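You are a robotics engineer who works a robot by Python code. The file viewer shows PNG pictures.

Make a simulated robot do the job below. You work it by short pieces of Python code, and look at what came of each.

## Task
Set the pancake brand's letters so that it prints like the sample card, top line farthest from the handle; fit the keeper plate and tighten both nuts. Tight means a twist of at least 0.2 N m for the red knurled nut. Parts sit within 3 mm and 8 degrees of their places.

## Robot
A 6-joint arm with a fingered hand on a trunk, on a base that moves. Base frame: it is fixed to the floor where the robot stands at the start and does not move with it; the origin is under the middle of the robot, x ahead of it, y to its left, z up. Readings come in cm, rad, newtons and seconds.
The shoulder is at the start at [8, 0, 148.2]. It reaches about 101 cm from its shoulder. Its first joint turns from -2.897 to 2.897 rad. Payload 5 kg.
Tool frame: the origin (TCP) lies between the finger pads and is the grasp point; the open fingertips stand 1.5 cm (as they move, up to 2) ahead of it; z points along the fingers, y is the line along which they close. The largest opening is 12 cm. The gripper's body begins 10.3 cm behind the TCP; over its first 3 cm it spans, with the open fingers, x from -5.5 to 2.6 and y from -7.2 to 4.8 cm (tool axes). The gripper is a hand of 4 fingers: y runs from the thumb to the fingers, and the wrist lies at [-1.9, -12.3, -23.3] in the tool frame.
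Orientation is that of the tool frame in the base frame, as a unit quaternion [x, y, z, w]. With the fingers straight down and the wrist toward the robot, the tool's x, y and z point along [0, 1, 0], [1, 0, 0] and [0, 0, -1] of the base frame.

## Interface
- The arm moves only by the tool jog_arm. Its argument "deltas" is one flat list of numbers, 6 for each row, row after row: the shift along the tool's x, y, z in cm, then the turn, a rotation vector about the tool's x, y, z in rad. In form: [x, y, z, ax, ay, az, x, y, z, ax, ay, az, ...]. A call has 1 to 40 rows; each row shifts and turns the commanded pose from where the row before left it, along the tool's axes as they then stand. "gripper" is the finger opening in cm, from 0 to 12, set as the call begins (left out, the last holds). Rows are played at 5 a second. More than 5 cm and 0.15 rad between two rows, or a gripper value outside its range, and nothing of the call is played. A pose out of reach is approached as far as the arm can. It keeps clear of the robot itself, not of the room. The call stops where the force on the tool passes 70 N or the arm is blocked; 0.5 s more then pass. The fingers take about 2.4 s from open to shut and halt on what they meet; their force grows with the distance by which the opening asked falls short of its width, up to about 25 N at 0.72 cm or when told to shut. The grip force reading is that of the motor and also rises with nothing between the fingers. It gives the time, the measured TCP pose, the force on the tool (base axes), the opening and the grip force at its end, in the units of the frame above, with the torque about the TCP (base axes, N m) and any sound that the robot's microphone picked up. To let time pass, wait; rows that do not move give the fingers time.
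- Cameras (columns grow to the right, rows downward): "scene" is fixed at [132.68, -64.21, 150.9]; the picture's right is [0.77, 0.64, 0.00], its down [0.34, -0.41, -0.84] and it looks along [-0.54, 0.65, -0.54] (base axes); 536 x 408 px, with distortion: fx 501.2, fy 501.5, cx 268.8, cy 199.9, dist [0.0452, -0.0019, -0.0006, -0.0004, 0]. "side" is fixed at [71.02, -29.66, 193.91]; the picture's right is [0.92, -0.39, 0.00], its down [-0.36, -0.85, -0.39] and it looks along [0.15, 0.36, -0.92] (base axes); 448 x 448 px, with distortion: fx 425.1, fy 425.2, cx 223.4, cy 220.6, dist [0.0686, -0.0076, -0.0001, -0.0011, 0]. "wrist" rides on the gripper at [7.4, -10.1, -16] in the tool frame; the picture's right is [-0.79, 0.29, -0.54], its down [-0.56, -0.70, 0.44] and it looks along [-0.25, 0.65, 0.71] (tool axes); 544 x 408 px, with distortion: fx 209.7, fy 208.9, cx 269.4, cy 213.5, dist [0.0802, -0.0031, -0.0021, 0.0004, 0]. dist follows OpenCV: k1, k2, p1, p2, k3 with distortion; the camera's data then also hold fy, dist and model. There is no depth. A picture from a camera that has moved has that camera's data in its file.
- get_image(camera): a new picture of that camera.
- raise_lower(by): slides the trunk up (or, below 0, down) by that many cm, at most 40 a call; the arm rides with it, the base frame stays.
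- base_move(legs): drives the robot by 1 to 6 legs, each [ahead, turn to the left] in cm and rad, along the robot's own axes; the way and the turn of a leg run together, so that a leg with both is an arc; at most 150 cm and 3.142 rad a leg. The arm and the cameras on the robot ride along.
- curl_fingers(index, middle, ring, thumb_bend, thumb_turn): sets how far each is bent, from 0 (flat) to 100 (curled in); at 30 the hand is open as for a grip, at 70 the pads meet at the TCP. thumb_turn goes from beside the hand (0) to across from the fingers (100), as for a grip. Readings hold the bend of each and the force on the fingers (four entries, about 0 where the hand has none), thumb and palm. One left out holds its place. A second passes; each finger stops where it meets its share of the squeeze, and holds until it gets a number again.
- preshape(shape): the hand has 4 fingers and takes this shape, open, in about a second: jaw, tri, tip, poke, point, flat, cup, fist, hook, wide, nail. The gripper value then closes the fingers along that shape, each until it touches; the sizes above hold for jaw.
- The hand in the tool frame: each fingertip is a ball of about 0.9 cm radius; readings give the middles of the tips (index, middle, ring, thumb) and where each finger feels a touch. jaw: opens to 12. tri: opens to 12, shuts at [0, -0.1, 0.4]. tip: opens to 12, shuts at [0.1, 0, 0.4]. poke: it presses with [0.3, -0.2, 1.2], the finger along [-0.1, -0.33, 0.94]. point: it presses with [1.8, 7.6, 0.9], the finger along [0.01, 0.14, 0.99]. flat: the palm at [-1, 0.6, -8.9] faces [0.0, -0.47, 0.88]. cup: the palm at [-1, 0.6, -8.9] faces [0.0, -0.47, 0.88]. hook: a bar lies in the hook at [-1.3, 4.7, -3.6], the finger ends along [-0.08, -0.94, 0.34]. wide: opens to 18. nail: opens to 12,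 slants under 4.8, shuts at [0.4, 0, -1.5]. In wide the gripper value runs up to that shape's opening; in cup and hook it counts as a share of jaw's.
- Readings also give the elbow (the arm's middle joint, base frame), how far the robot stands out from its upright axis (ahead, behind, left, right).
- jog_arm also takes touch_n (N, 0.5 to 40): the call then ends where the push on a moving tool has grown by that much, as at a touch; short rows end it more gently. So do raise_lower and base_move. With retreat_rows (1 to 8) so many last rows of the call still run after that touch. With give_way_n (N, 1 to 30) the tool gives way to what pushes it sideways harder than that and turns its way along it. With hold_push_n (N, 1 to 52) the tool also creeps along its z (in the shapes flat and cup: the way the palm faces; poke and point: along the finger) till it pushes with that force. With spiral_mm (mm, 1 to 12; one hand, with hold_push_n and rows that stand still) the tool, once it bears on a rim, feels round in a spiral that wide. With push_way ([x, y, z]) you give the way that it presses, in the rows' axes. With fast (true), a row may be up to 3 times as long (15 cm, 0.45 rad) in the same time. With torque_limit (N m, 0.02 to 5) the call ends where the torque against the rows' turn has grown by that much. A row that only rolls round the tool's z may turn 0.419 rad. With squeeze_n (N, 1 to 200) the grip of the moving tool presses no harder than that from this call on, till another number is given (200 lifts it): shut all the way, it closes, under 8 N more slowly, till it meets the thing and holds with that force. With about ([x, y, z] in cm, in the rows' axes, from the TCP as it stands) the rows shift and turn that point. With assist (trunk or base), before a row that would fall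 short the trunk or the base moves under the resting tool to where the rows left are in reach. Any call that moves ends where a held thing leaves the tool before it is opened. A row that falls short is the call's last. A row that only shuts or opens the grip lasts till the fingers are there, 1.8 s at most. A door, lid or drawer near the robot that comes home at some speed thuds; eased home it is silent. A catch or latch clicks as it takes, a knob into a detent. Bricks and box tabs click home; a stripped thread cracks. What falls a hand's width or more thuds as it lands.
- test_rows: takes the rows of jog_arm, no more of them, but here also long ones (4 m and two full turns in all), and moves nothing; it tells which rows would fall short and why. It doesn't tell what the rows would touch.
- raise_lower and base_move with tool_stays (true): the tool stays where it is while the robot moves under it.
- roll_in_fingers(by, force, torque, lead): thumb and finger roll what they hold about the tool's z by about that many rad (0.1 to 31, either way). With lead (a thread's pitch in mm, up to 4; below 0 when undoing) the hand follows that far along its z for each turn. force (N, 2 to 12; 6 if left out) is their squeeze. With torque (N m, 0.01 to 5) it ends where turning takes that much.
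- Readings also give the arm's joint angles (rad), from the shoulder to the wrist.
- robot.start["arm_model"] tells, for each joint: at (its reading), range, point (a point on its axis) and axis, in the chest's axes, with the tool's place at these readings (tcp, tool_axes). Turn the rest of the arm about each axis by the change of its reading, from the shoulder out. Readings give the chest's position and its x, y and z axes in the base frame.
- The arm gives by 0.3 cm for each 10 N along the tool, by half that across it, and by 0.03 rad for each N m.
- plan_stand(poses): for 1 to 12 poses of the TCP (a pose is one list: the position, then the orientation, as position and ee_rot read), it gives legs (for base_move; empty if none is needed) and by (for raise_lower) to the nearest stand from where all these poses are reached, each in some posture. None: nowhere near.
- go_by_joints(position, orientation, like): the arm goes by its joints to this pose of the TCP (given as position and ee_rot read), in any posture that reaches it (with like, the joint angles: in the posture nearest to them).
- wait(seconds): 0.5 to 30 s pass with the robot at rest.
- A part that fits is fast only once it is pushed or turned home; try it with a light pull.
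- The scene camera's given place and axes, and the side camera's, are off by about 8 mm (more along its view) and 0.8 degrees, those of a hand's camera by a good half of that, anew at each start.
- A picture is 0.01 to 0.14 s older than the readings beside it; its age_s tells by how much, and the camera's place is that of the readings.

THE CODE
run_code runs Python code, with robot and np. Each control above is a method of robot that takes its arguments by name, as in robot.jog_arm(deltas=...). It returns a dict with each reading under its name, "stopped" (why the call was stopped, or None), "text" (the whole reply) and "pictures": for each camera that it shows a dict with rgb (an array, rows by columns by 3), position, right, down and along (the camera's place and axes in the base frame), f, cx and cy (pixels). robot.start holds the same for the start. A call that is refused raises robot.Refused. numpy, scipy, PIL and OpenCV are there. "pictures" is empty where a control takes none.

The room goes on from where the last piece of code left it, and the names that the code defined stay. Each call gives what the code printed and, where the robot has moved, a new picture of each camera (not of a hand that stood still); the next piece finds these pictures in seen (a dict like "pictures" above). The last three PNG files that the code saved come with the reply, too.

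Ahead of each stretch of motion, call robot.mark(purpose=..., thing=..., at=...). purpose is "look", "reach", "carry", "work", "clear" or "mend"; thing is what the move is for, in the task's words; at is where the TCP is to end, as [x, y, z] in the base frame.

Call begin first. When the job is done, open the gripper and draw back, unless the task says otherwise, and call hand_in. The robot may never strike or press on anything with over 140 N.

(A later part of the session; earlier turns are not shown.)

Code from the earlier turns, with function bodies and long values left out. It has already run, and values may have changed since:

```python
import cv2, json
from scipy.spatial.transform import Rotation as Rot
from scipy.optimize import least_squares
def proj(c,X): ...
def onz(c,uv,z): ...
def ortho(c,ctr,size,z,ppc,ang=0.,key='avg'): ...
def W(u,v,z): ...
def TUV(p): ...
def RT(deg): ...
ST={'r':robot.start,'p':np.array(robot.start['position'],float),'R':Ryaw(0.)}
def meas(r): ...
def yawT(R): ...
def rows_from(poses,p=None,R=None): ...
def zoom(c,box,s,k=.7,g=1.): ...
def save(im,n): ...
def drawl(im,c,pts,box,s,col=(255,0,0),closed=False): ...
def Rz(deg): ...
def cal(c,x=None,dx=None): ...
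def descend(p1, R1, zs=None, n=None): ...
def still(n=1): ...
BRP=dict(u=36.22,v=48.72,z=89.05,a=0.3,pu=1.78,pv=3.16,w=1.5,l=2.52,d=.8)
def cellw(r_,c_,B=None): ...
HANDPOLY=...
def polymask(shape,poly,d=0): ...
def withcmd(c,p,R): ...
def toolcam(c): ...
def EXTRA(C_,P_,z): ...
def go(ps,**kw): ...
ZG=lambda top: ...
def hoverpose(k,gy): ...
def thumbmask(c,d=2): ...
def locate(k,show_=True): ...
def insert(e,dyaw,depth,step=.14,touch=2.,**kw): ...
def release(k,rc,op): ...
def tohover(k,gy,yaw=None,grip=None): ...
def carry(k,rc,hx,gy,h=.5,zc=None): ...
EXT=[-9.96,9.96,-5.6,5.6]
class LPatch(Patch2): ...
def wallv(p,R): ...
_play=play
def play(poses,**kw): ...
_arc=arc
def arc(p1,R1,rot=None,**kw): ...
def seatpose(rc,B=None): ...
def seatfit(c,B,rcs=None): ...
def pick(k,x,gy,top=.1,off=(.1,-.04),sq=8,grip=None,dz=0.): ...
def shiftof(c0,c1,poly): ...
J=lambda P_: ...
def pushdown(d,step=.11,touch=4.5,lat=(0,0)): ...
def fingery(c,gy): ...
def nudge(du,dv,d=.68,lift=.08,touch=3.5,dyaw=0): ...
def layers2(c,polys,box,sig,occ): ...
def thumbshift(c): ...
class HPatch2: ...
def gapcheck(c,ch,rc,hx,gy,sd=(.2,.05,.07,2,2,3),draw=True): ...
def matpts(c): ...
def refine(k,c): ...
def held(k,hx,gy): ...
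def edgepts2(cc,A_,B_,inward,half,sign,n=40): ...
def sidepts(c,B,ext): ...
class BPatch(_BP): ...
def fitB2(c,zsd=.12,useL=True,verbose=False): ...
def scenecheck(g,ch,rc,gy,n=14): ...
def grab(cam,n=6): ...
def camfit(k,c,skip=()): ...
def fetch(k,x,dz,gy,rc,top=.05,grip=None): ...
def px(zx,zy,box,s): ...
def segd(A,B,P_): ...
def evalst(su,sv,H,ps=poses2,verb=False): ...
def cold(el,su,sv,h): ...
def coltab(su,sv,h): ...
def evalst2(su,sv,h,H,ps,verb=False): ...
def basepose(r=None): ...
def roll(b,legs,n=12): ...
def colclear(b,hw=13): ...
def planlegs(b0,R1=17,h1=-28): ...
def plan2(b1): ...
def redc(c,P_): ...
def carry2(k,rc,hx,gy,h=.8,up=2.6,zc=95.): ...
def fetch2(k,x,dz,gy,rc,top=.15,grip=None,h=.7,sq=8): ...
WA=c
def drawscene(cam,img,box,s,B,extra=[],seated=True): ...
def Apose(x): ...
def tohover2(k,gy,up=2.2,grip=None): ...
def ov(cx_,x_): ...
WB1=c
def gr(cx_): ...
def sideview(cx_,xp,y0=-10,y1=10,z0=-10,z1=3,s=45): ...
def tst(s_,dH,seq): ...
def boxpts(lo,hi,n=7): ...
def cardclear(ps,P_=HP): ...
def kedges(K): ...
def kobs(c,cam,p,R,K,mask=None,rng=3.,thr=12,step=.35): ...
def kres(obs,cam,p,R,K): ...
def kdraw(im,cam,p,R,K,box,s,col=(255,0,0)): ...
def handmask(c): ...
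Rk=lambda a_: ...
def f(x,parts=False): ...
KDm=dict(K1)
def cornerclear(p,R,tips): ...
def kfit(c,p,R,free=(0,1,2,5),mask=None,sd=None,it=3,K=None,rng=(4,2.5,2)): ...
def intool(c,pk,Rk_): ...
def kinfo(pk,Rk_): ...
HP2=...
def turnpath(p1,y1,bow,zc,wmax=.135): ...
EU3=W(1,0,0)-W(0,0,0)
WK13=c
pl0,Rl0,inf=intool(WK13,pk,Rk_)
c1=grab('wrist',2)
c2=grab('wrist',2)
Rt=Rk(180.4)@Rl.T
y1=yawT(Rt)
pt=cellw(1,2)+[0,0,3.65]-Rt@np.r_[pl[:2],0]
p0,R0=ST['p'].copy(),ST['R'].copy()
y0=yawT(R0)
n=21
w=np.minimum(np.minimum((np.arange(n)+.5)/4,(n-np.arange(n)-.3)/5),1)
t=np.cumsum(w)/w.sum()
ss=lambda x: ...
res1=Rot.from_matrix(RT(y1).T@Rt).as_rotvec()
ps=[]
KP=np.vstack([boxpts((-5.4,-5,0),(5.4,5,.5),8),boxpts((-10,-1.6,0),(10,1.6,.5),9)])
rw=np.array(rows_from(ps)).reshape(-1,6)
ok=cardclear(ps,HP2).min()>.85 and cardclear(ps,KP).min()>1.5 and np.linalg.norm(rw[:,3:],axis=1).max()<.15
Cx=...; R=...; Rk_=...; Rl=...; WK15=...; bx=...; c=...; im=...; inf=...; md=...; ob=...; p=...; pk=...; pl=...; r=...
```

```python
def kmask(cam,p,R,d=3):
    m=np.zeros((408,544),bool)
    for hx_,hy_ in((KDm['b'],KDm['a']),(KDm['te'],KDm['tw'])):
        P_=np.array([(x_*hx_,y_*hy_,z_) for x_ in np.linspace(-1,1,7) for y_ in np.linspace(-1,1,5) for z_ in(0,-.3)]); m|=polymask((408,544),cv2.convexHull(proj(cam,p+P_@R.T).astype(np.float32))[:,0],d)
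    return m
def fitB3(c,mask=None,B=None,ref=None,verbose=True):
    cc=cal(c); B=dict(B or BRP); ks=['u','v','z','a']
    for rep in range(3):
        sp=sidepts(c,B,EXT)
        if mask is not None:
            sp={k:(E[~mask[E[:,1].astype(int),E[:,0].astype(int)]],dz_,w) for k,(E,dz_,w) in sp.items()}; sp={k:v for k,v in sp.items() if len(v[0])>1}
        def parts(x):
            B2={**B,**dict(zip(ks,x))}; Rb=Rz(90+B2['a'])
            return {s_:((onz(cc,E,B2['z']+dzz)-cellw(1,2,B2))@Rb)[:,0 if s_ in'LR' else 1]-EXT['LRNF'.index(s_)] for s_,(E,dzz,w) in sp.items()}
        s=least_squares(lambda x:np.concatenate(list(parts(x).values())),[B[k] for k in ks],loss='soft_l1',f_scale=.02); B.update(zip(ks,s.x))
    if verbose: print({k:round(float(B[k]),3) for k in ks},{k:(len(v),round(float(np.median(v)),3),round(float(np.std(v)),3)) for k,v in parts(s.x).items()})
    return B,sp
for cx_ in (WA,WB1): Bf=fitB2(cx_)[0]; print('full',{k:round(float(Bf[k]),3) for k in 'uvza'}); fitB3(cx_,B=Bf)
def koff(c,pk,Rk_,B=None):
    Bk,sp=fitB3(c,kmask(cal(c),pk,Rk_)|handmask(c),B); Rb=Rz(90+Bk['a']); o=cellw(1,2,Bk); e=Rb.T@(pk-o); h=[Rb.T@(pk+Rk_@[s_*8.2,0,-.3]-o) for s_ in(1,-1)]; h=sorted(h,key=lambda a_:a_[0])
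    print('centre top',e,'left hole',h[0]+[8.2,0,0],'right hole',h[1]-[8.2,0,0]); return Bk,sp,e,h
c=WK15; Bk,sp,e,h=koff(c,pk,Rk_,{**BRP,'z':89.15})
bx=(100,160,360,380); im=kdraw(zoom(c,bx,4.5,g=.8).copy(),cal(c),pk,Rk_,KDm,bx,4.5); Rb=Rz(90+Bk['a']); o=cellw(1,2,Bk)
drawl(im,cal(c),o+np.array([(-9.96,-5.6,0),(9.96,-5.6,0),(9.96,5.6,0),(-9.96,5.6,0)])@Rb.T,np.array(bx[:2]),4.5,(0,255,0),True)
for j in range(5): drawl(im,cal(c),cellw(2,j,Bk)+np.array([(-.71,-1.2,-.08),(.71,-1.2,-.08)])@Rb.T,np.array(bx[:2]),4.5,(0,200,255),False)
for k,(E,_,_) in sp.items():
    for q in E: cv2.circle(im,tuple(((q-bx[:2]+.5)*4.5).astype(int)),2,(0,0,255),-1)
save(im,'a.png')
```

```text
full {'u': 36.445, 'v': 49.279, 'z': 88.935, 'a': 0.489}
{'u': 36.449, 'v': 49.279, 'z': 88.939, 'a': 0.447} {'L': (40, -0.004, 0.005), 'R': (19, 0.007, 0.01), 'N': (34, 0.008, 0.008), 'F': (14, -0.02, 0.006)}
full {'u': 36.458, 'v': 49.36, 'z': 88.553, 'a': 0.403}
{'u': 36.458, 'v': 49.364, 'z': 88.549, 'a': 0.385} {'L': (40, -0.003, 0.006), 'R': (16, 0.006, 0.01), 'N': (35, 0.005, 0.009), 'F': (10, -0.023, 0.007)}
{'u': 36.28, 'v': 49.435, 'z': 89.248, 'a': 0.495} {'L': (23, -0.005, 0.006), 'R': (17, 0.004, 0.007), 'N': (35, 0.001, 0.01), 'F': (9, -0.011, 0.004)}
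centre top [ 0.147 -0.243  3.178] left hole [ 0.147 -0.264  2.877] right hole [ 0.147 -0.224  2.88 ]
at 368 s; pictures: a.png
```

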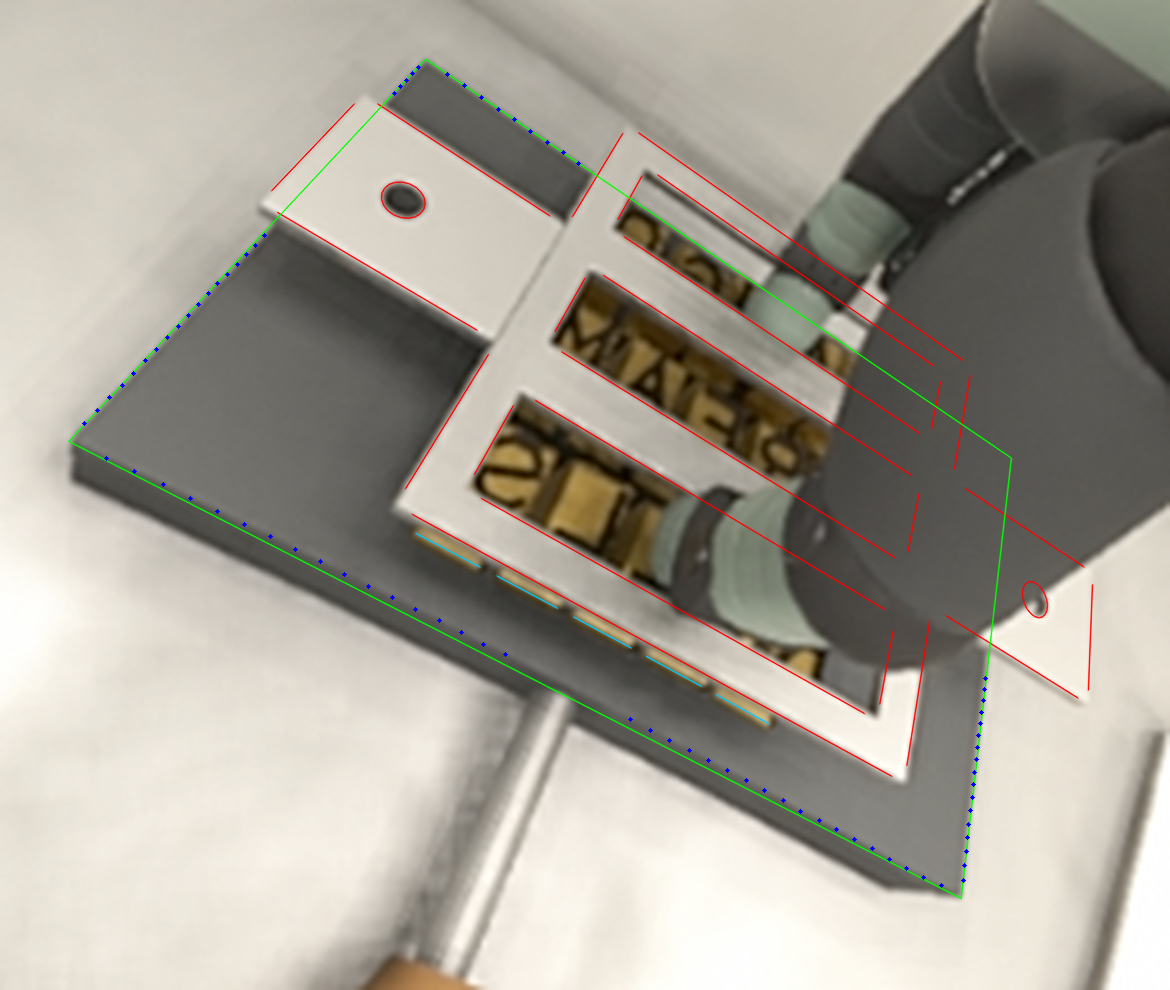

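```python
def kshift(e,dyaw=0,lift=.2,back=.0):
    Rb=Rz(90+BRP['a']); p=ST['p']-Rb@[e[0],e[1],0]; R=Rot.from_euler('z',np.radians(dyaw)).as_matrix()@ST['R']
    r=play([(ST['p']*.6+p*.4+[0,0,lift],R),(p+[0,0,lift],R),(p+[0,0,back],R)]); print(r['stopped'],r['finger forces'],r.get('touch'),r['ft_force'],r['time_s'],TUV(meas(r)[0])-TUV(ST['p'])); return r
def klook(B):
    global pl,Rl,pk,Rk_
    c=grab('wrist',5); p,R=c['cmd']; hm=polymask((408,544),HANDPOLY,2)|thumbmask(c)|handmask(c); pk,Rk_,ob,md=kfit(c,p+R@pl,R@Rl,free=range(6),rng=(4,2,2),mask=hm); pl,Rl,inf=intool(c,pk,Rk_); print(kinfo(pk,Rk_),pl,inf,len(ob),md)
    return (c,)+koff(c,pk,Rk_,B)
robot.mark(purpose='carry',thing='keeper plate',at=(ST['p']-Rz(90.5)@[.147,-.245,0]).tolist())
r=kshift([.147,-.245],dyaw=-.14,lift=.22,back=.08)
c,Bk,sp,e,h=klook(Bk); Cx=grab('scene',8)
```

```text
None [11.2, 0.1, 0.0, 0.0, 11.3, 0.0] [[-0.1, 2.16, 0.49], None, None, [-0.07, -2.21, 0.25]] [0.7, 0.2, -2.8] 368.4 [ 0.064 -0.095 -0.454]
(array([36.28, 49.43, 92.5 ]), np.float64(180.59), 'normal lean u,v', array([0.04, 0.44])) [ 0.024 -0.115  0.001] (np.float64(90.04), array([-0.06,  0.28])) 166 0.022263985445109213
{'u': 36.245, 'v': 49.392, 'z': 89.235, 'a': 0.386} {'L': (23, -0.004, 0.007), 'R': (19, 0.0, 0.01), 'N': (35, 0.003, 0.01), 'F': (9, -0.013, 0.007)}
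centre top [0.037 0.041 3.269] left hole [0.036 0.01  2.975] right hole [0.036 0.067 2.962]
at 368 s; pictures: scene, wrist, side
```

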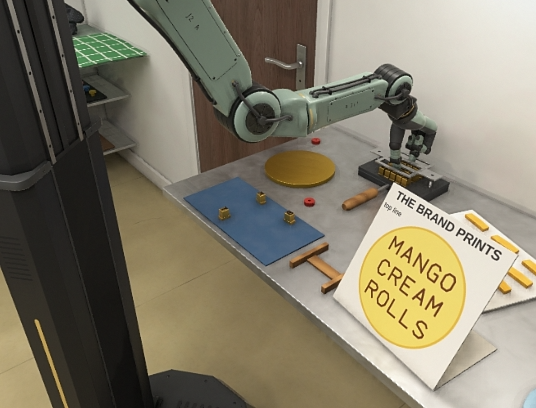

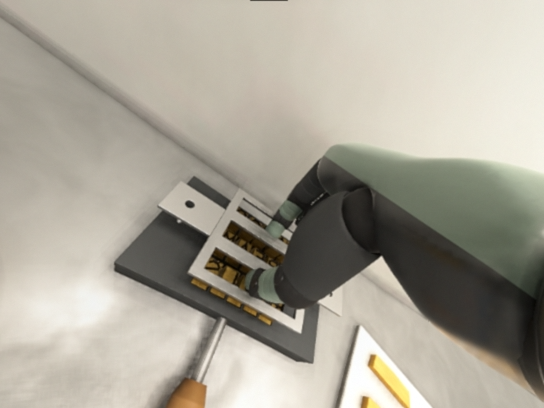

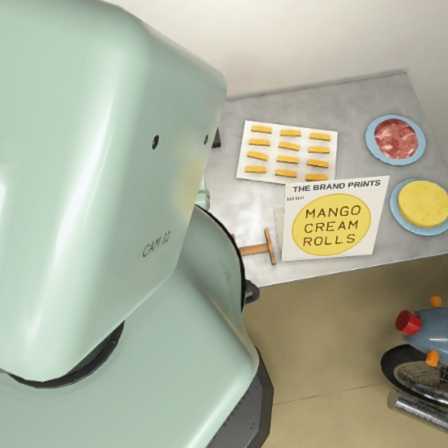

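```python
import inspect
r=ST['r']
print(TUV(ST['p']), yawT(ST['R']))
print({k:(np.round(v,3).tolist() if isinstance(v,(list,np.ndarray)) else v) for k,v in r.items() if k not in ('pictures','text')})
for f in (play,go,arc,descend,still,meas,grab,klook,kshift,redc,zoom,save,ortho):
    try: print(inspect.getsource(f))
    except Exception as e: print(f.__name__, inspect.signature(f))
```

```text
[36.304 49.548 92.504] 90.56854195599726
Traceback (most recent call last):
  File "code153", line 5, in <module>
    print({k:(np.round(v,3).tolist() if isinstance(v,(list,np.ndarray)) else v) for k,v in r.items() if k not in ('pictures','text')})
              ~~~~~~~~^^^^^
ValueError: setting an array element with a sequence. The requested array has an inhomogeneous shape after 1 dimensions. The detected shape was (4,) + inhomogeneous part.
at 368 s; pictures: none, as the robot has not moved
```

```python
out=klook(Bk)
c=out[0]; print(out[2:])
save(zoom(c,(100,100,480,400),3),'w.png')
s=grab('scene',6); q=proj(cal(s),W(36.4,49.3,89))[0]; print(q)
x0,y0=int(q[0]-70),int(q[1]-60)
save(zoom(s,(x0,y0,x0+140,y0+100),7),'s.png')
```

```text
(array([36.28, 49.43, 92.5 ]), np.float64(180.59), 'normal lean u,v', array([0.04, 0.44])) [ 0.024 -0.114  0.002] (np.float64(90.05), array([-0.06,  0.29])) 166 0.022172751176944505
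{'u': 36.245, 'v': 49.392, 'z': 89.235, 'a': 0.383} {'L': (23, -0.004, 0.007), 'R': (19, 0.0, 0.01), 'N': (35, 0.003, 0.01), 'F': (9, -0.013, 0.007)}
centre top [0.036 0.041 3.267] left hole [0.036 0.01  2.974] right hole [0.036 0.068 2.961]
({'L': (array([[116.821, 257.812],
       [119.654, 254.764],
       [122.492, 251.869],
       [125.161, 248.951],
       [127.908, 246.242],
       [130.41 , 243.429],
       [132.929, 240.755],
       [135.413, 238.167],
       [137.789, 235.591],
       [140.195, 233.153],
       [142.383, 230.614],
       [144.7  , 228.298],
       [146.877, 225.949],
       [149.048, 223.687],
       [151.202, 221.501],
       [153.248, 219.302],
       [155.31 , 217.2  ],
       [157.261, 215.078],
       [159.166, 212.992],
       [188.047, 181.397],
       [189.385, 179.895],
       [190.677, 178.394],
       [191.998, 176.96 ]]), 0, 1.0), 'R': (array([[313.355, 359.172],
       [313.59 , 355.892],
       [314.017, 352.697],
       [314.244, 349.545],
       [314.525, 346.459],
       [314.853, 343.438],
       [315.333, 340.491],
       [315.558, 337.571],
       [316.037, 334.734],
       [316.223, 331.916],
       [316.484, 329.158],
       [316.691, 326.443],
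       [317.082, 323.796],
       [317.379, 321.185],
       [317.616, 318.613],
       [318.097, 316.112],
       [318.315, 313.624],
       [318.517, 311.176],
       [318.77 , 308.774]]), 0, 1.0), 'N': (array([[121.502, 265.439],
       [127.961, 268.454],
       [134.239, 271.502],
       [140.456, 274.348],
       [146.527, 277.184],
       [152.429, 280.075],
       [158.206, 282.939],
       [163.894, 285.716],
       [169.474, 288.46 ],
       [175.046, 290.974],
       [180.413, 293.674],
       [185.649, 296.418],
       [190.868, 298.983],
       [195.999, 301.524],
       [201.05 , 304.034],
       [205.959, 306.645],
       [210.89 , 309.036],
       [238.781, 323.453],
       [243.159, 325.898],
       [247.703, 327.903],
       [251.941, 330.373],
       [256.327, 332.452],
       [260.324, 335.154],
       [264.666, 337.104],
       [268.798, 339.349],
       [272.957, 341.447],
       [276.986, 343.696],
       [281.037, 345.812],
       [284.933, 348.129],
       [288.883, 350.265],
       [292.849, 352.29 ],
       [296.752, 354.355],
       [300.506, 356.613],
       [304.357, 358.625],
       [308.326, 360.352]]), 0, 0.7), 'F': (array([[198.402, 178.495],
       [202.225, 181.113],
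       [205.964, 183.742],
       [209.756, 186.182],
       [213.418, 188.711],
       [217.046, 191.188],
       [220.682, 193.555],
       [224.171, 196.042],
       [227.647, 198.459]]), 0, 1.0)}, array([0.036, 0.041, 3.267]), [array([-8.164,  0.01 ,  2.974]), array([8.236, 0.068, 2.961])])
[402.201 172.939]
at 368 s; pictures: w.png, s.png
```

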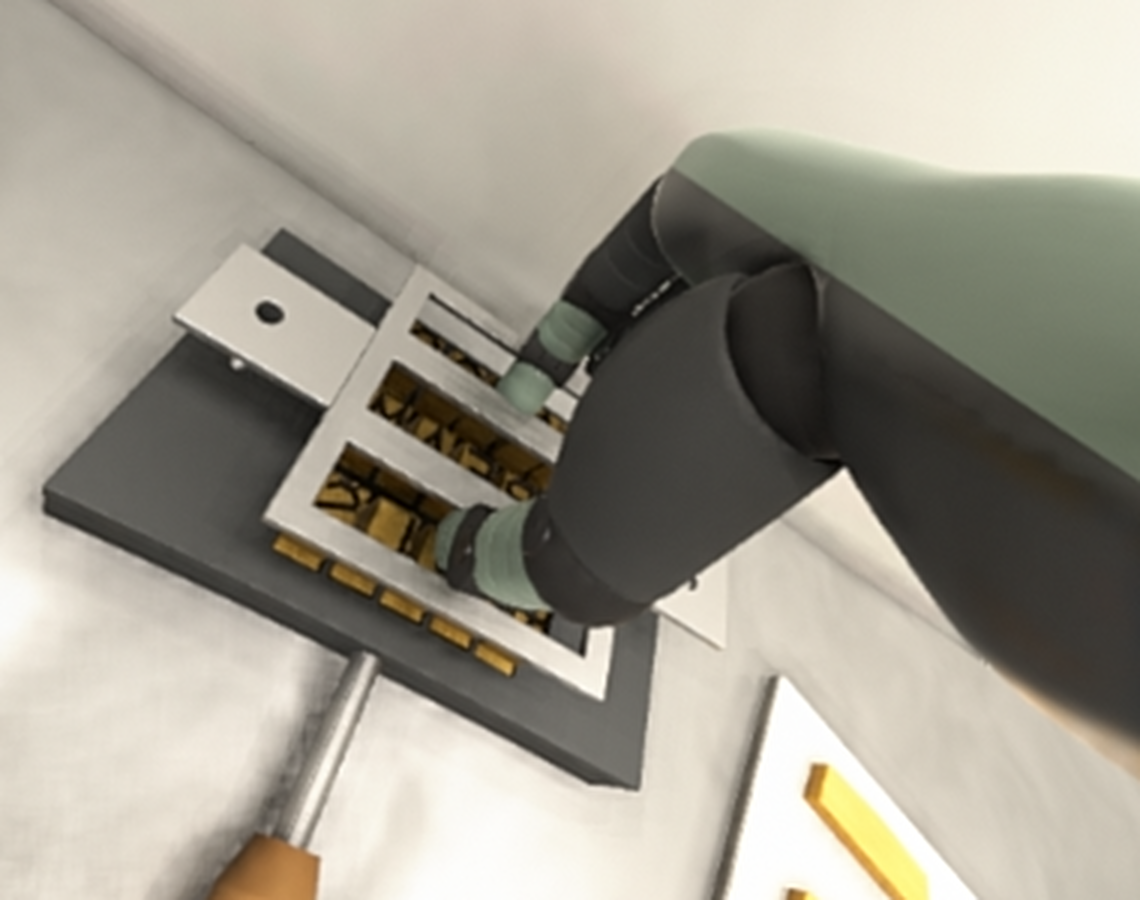

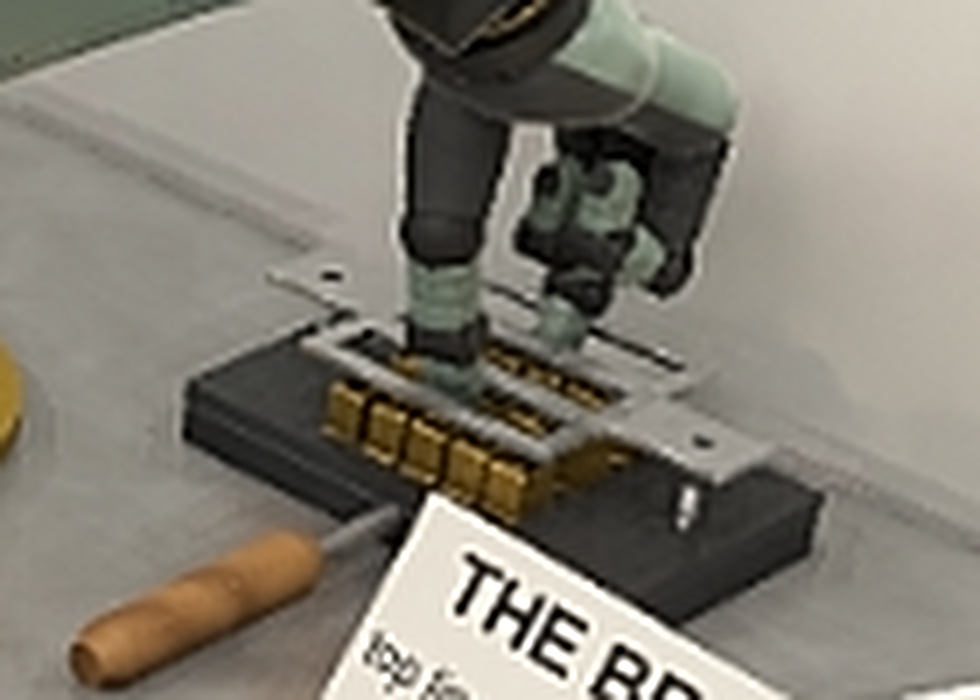

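```python
Rb=Rz(90+BRP['a']); p=ST['p']-Rb@[0.03,0.03,0]+[0,0,-0.1]
robot.mark(purpose='carry',thing='keeper plate',at=p.tolist())
r=play([(p,ST['R']),(p,ST['R'])]); print(r['stopped'],r['finger forces'],r['ft_force'],r.get('touch'))
out=klook(Bk)
print(KDm)
```

```text
None [12.5, 0.0, 0.1, 0.1, 11.0, 0.0] [0.2, 0.4, -0.8] [[-0.04, 2.27, 0.64], None, None, [0.01, -2.13, 0.23]]
(array([36.25, 49.41, 92.4 ]), np.float64(180.6), 'normal lean u,v', array([-0.06,  0.4 ])) [ 0.025 -0.111  0.007] (np.float64(90.02), array([0.07, 0.33])) 165 0.021263864361201534
{'u': 36.241, 'v': 49.376, 'z': 89.226, 'a': 0.436} {'L': (23, -0.005, 0.007), 'R': (19, 0.004, 0.012), 'N': (35, 0.003, 0.01), 'F': (9, -0.014, 0.008)}
centre top [0.01  0.031 3.171] left hole [0.01  0.005 2.863] right hole [0.01  0.052 2.88 ]
{'a': np.float64(4.973901181597296), 'b': np.float64(5.398527562313132), 'sw': np.float64(1.0241485950587184), 'sl': np.float64(4.54018292295685), 'tw': np.float64(1.55673156253183), 'te': np.float64(9.982410892384827), 'hp': 8.22, 'pv': 3.2}
at 369 s; pictures: scene, wrist, side
```

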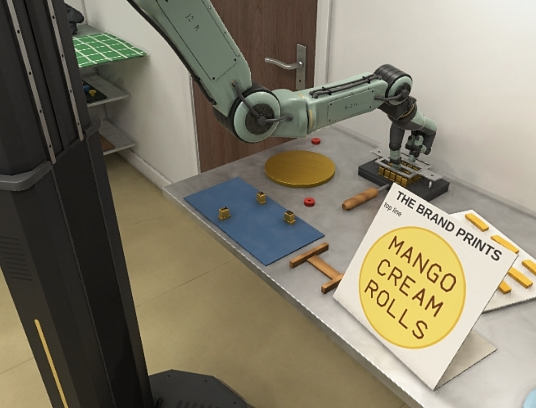

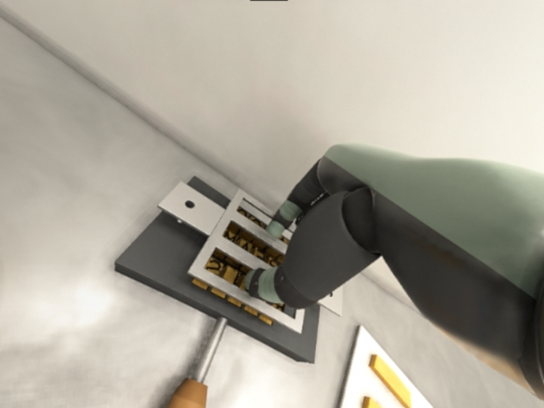

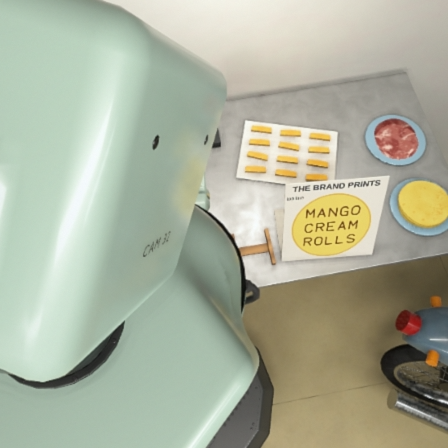

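```python
robot.mark(purpose='clear',thing='keeper plate',at=ST['p'].tolist())
r=play([(ST['p']+[0,0,.04],ST['R'])]*2,gripper=4.65); print(r['stopped'],r['finger forces'],r['ft_force'],r.get('touch'),r['opening']); print(r['text'][-300:])
c=grab('wrist',5)
save(zoom(c,(100,140,400,400),4),'w.png')
s=grab('scene',6)
save(zoom(s,(x0,y0,x0+140,y0+100),7),'s.png')
```

```text
None [0.1, 0.1, 0.0, 0.0, 0.0, 0.1] [0.9, -0.7, -0.1] None 4.71
571, -1.047]
trunk travel left (down, up): [-81.0, 3.0]
robot x, y, heading: [61.72, -23.64, 0.488]
stands out: [61.6, 29.6, 51.6, 33.8]
chest position: [61.88, -23.54, 153.0]
chest axes: [[0.8832, 0.4691, -0.0001], [-0.4691, 0.8832, -0.0001], [0.0, 0.0001, 1.0]]
stops so far: 1, the hardest at 92 N
at 371 s; pictures: scene, wrist, side, w.png, s.png
```

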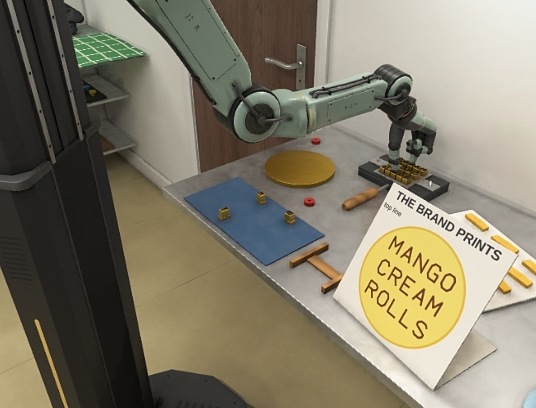

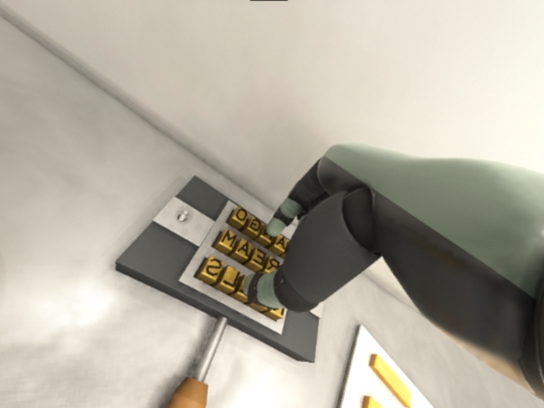

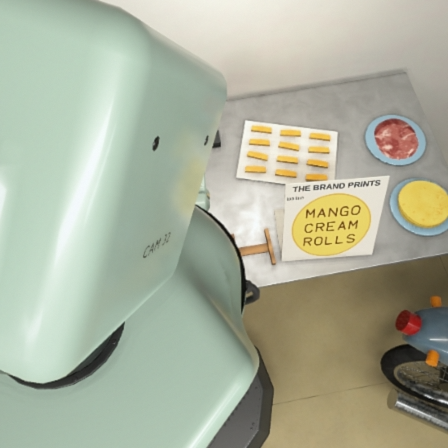

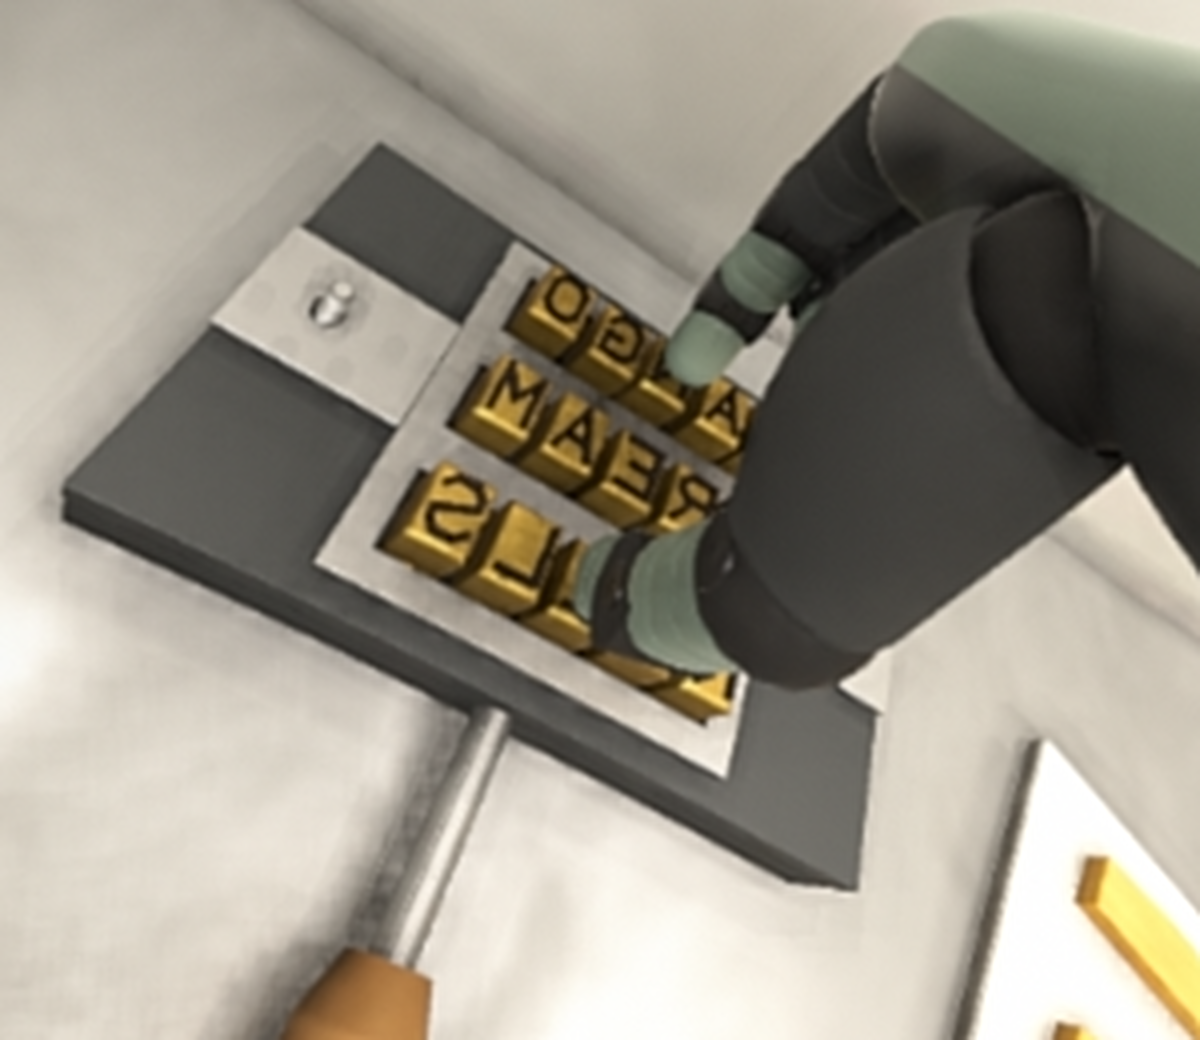

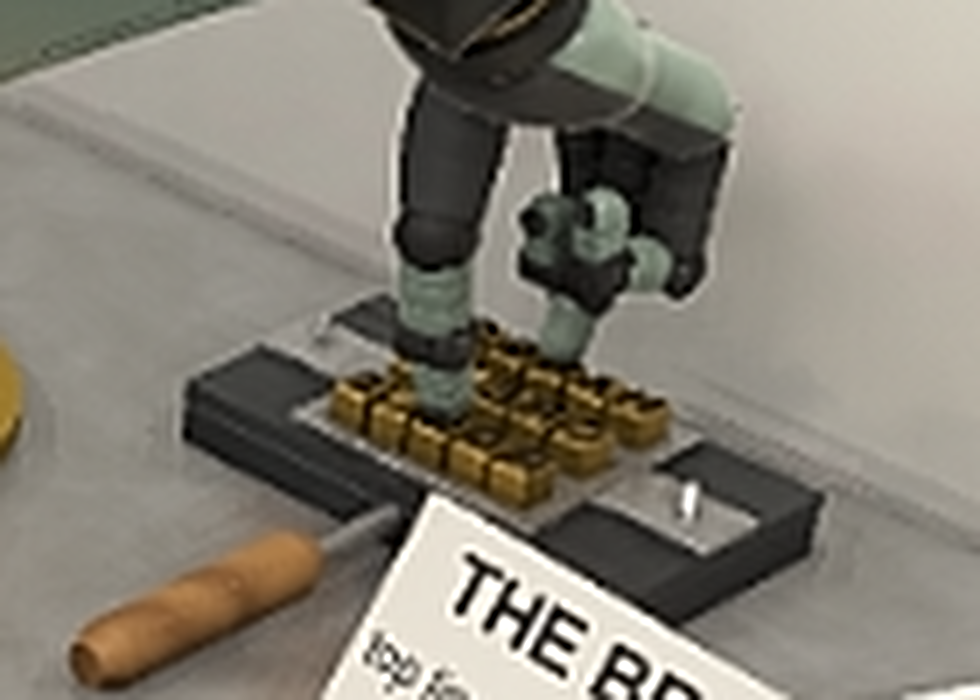

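```python
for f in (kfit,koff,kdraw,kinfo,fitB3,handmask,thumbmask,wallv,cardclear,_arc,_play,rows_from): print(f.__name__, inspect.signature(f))
hm=polymask((408,544),HANDPOLY,2)|thumbmask(c)|handmask(c)
Bk=out[1]; print(Bk)
p0_=W(Bk['u'],Bk['v'],Bk['z']+.3)
pk2,Rk2,ob,md=kfit(c,p0_,Rk_,free=range(6),rng=(4,2,2),mask=hm); print(kinfo(pk2,Rk2),len(ob),md)
o2=koff(c,pk2,Rk2,Bk)
```

```text
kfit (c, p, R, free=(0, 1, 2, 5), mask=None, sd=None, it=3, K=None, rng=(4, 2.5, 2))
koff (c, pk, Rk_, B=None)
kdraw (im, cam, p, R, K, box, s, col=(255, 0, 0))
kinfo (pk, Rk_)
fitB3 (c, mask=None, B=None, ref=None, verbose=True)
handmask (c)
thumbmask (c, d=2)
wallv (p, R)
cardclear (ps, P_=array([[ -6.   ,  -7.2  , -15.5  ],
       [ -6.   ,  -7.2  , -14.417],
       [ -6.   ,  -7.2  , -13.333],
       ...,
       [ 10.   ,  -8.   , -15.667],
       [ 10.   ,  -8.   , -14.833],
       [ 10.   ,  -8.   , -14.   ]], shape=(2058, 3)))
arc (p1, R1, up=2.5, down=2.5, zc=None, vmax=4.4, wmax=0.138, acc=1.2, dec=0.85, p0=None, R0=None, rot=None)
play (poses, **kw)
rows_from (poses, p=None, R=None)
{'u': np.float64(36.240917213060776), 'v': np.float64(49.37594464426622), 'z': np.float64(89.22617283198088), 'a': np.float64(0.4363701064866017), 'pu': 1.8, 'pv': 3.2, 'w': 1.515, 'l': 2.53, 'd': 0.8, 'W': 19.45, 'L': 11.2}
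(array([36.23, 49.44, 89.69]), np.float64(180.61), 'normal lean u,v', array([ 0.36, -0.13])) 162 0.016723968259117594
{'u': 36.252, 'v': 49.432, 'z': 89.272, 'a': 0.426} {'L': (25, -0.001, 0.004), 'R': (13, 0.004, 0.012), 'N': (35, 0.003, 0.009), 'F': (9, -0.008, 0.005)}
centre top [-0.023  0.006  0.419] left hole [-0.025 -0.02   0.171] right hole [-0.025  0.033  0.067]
at 371 s; pictures: none, as the robot has not moved
```

```python
p1=W(28.95,24.25,92.0); R1=RT(100)
ps=arc(p1,R1,up=2.5,down=1.5,zc=96.0)
print(len(ps),[np.round(TUV(p),1).tolist() for p,R in ps]); print(cardclear(ps,HP2))
robot.mark(purpose='reach',thing='red knurled nut',at=p1.tolist())
r=go(ps); print(r['stopped'],TUV(meas(r)[0]))
cN1=grab('wrist',5)
q=redc(cN1,W(28.95,24.25,87.1)); print(q)
xa,ya=int(q[0]-40),int(q[1]-35)
save(zoom(cN1,(xa,ya,xa+80,ya+70),12),'w.png')
s=grab('scene',6)
save(zoom(s,(x0,y0,x0+140,y0+100),7),'s.png')
```

```text
12 [[36.3, 49.5, 93.1], [36.3, 49.5, 94.9], [35.6, 47.1, 96.0], [34.5, 43.2, 96.0], [33.3, 39.3, 96.0], [32.2, 35.4, 96.0], [31.0, 31.4, 96.0], [30.0, 28.0, 95.8], [29.3, 25.5, 95.0], [29.0, 24.3, 93.6], [28.9, 24.2, 92.4], [28.9, 24.2, 92.0]]
[18.3 18.9 18.1 16.8 16.3 16.6 17.5 18.2 19.  19.1 18.8 18.8]
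None [28.971 24.143 91.71 ]
[243.868 265.291]
at 374 s; pictures: scene, wrist, side, w.png, s.png
```

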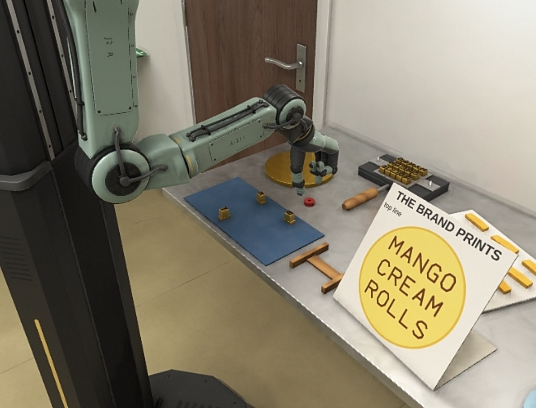

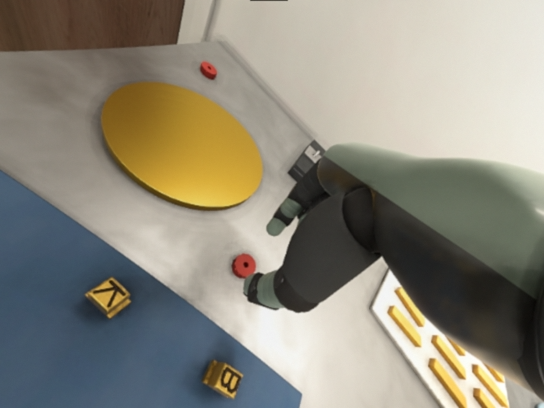

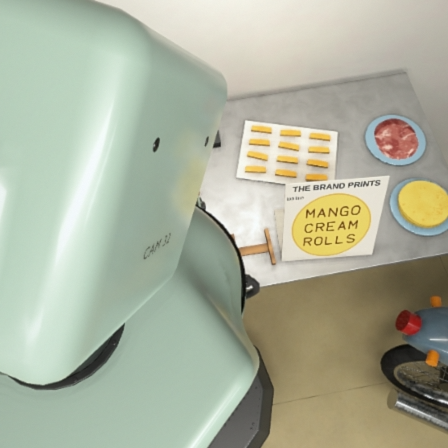

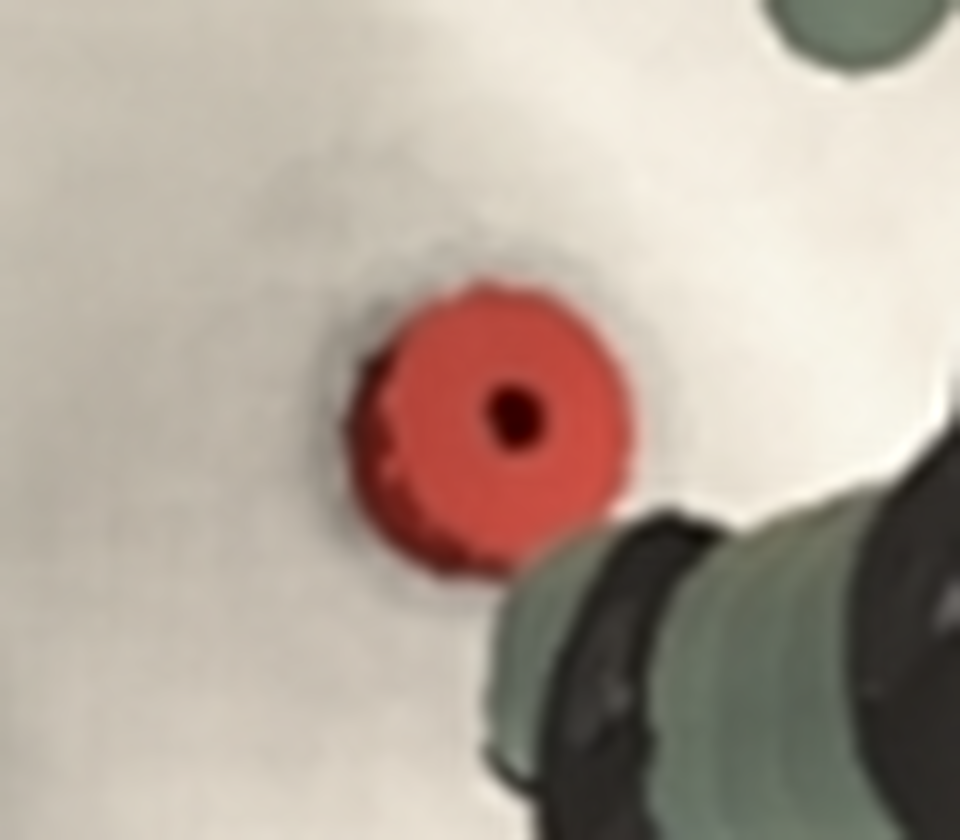

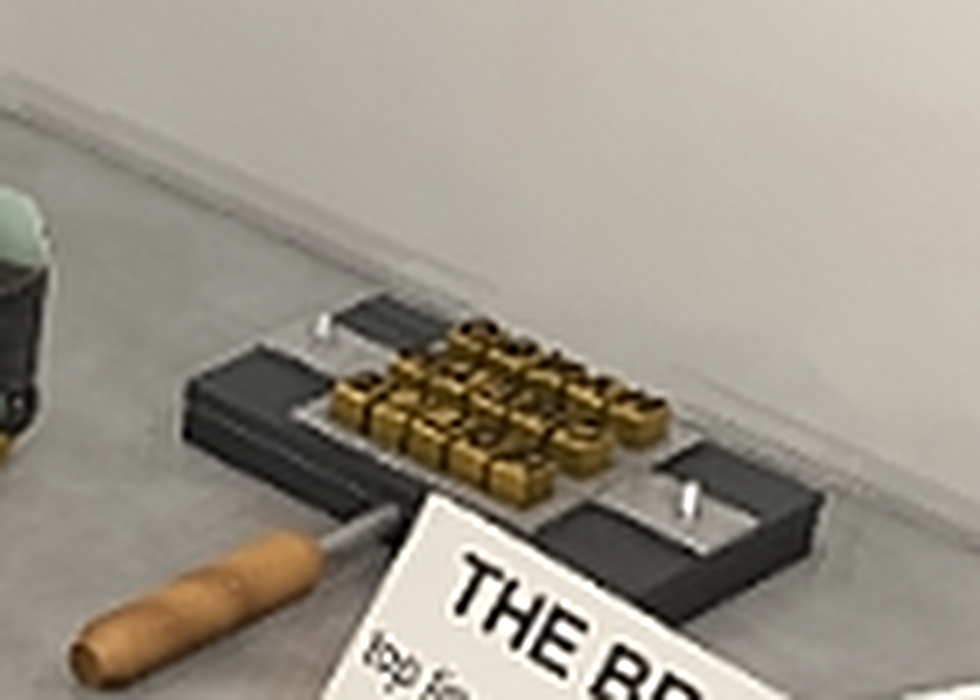

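```python
from scipy.optimize import least_squares
from scipy.ndimage import map_coordinates
def nuthole(c,q,rad=3.2):
    im=c['avg']; x0_,y0_=int(round(q[0]))-8,int(round(q[1]))-8; sub=im[y0_:y0_+17,x0_:x0_+17,0]; Y,X=np.mgrid[:17,:17]; qq=np.array(q)-[x0_,y0_]
    for _ in range(4):
        d=np.hypot(X-qq[0],Y-qq[1]); bg=np.median(sub[(d>rad+.5)&(d<rad+2.5)]); w=np.clip(np.abs(bg-sub)-8,0,None)*(d<rad+1); qq=np.array([(w*X).sum(),(w*Y).sum()])/w.sum()
    return qq+[x0_,y0_]
h=nuthole(cN1,[xa+515/12,ya+417/12]); print(h)
cc=cal(cN1); 
for z in (87.3,87.6,87.9): print(z,TUV(onz(cc,h,z)[0]))
def circ(p,rad,R=np.eye(3),n=48): a=np.arange(n)*2*np.pi/n; return p+np.c_[np.cos(a)*rad,np.sin(a)*rad,0*a]@R.T
im=zoom(cN1,(xa,ya,xa+80,ya+70),12).copy(); box=np.array([xa,ya,xa+80,ya+70])
P=onz(cc,h,87.65)[0]
drawl(im,cc,circ(P,1.25),box,12,(0,255,0),True); drawl(im,cc,circ(P-[0,0,.8],1.25),box,12,(0,0,255),True); drawl(im,cc,circ(P,.3),box,12,(0,255,0),True)
save(im,'w.png')
```

```text
[245.418 264.272]
87.3 [28.989 24.388 87.3  ]
87.6 [28.915 24.219 87.6  ]
87.9 [28.841 24.051 87.9  ]
at 374 s; pictures: w.png
```

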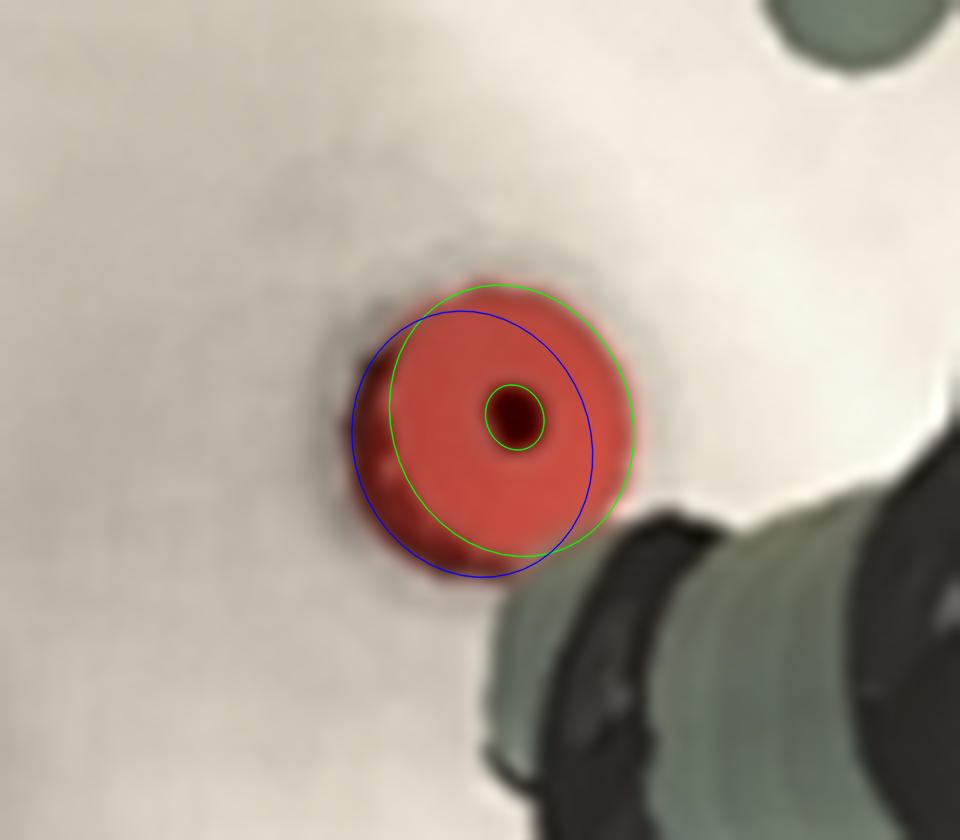

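```python
r=robot.preshape(shape='nail'); print(r['fingertips'],r['opening']); ST['r']=r
p1=W(28.9,24.2,89.8)-RT(100)@[0.4,0,0]
robot.mark(purpose='reach',thing='red knurled nut',at=p1.tolist())
r=play(descend(p1,RT(100),n=8),gripper=3.6); print(r['stopped'],r['fingertips'],r['opening'],r['bend'],TUV(meas(r)[0]))
cN2=grab('wrist',5)
save(zoom(cN2,(190,180,330,330),7),'w.png')
s=grab('scene',6); q=proj(cal(s),W(28.9,24.2,88.5))[0]; xs,ys=int(q[0]-40),int(q[1]-45)
save(zoom(s,(xs,ys,xs+80,ys+65),12),'s.png')
```

```text
[[0.03, 6.72, 0.37], [-1.11, -0.36, -5.63], [-3.33, -0.8, -6.48], [0.02, -6.89, 0.3]] 11.57
None [[0.31, 2.65, -1.54], [-1.11, -0.36, -5.63], [-3.33, -0.8, -6.48], [0.32, -2.79, -1.54]] 3.64 [70.0, 93.0, 95.0, 48.0, 100.0] [29.303 24.216 89.57 ]
at 377 s; pictures: scene, wrist, side, w.png, s.png
```

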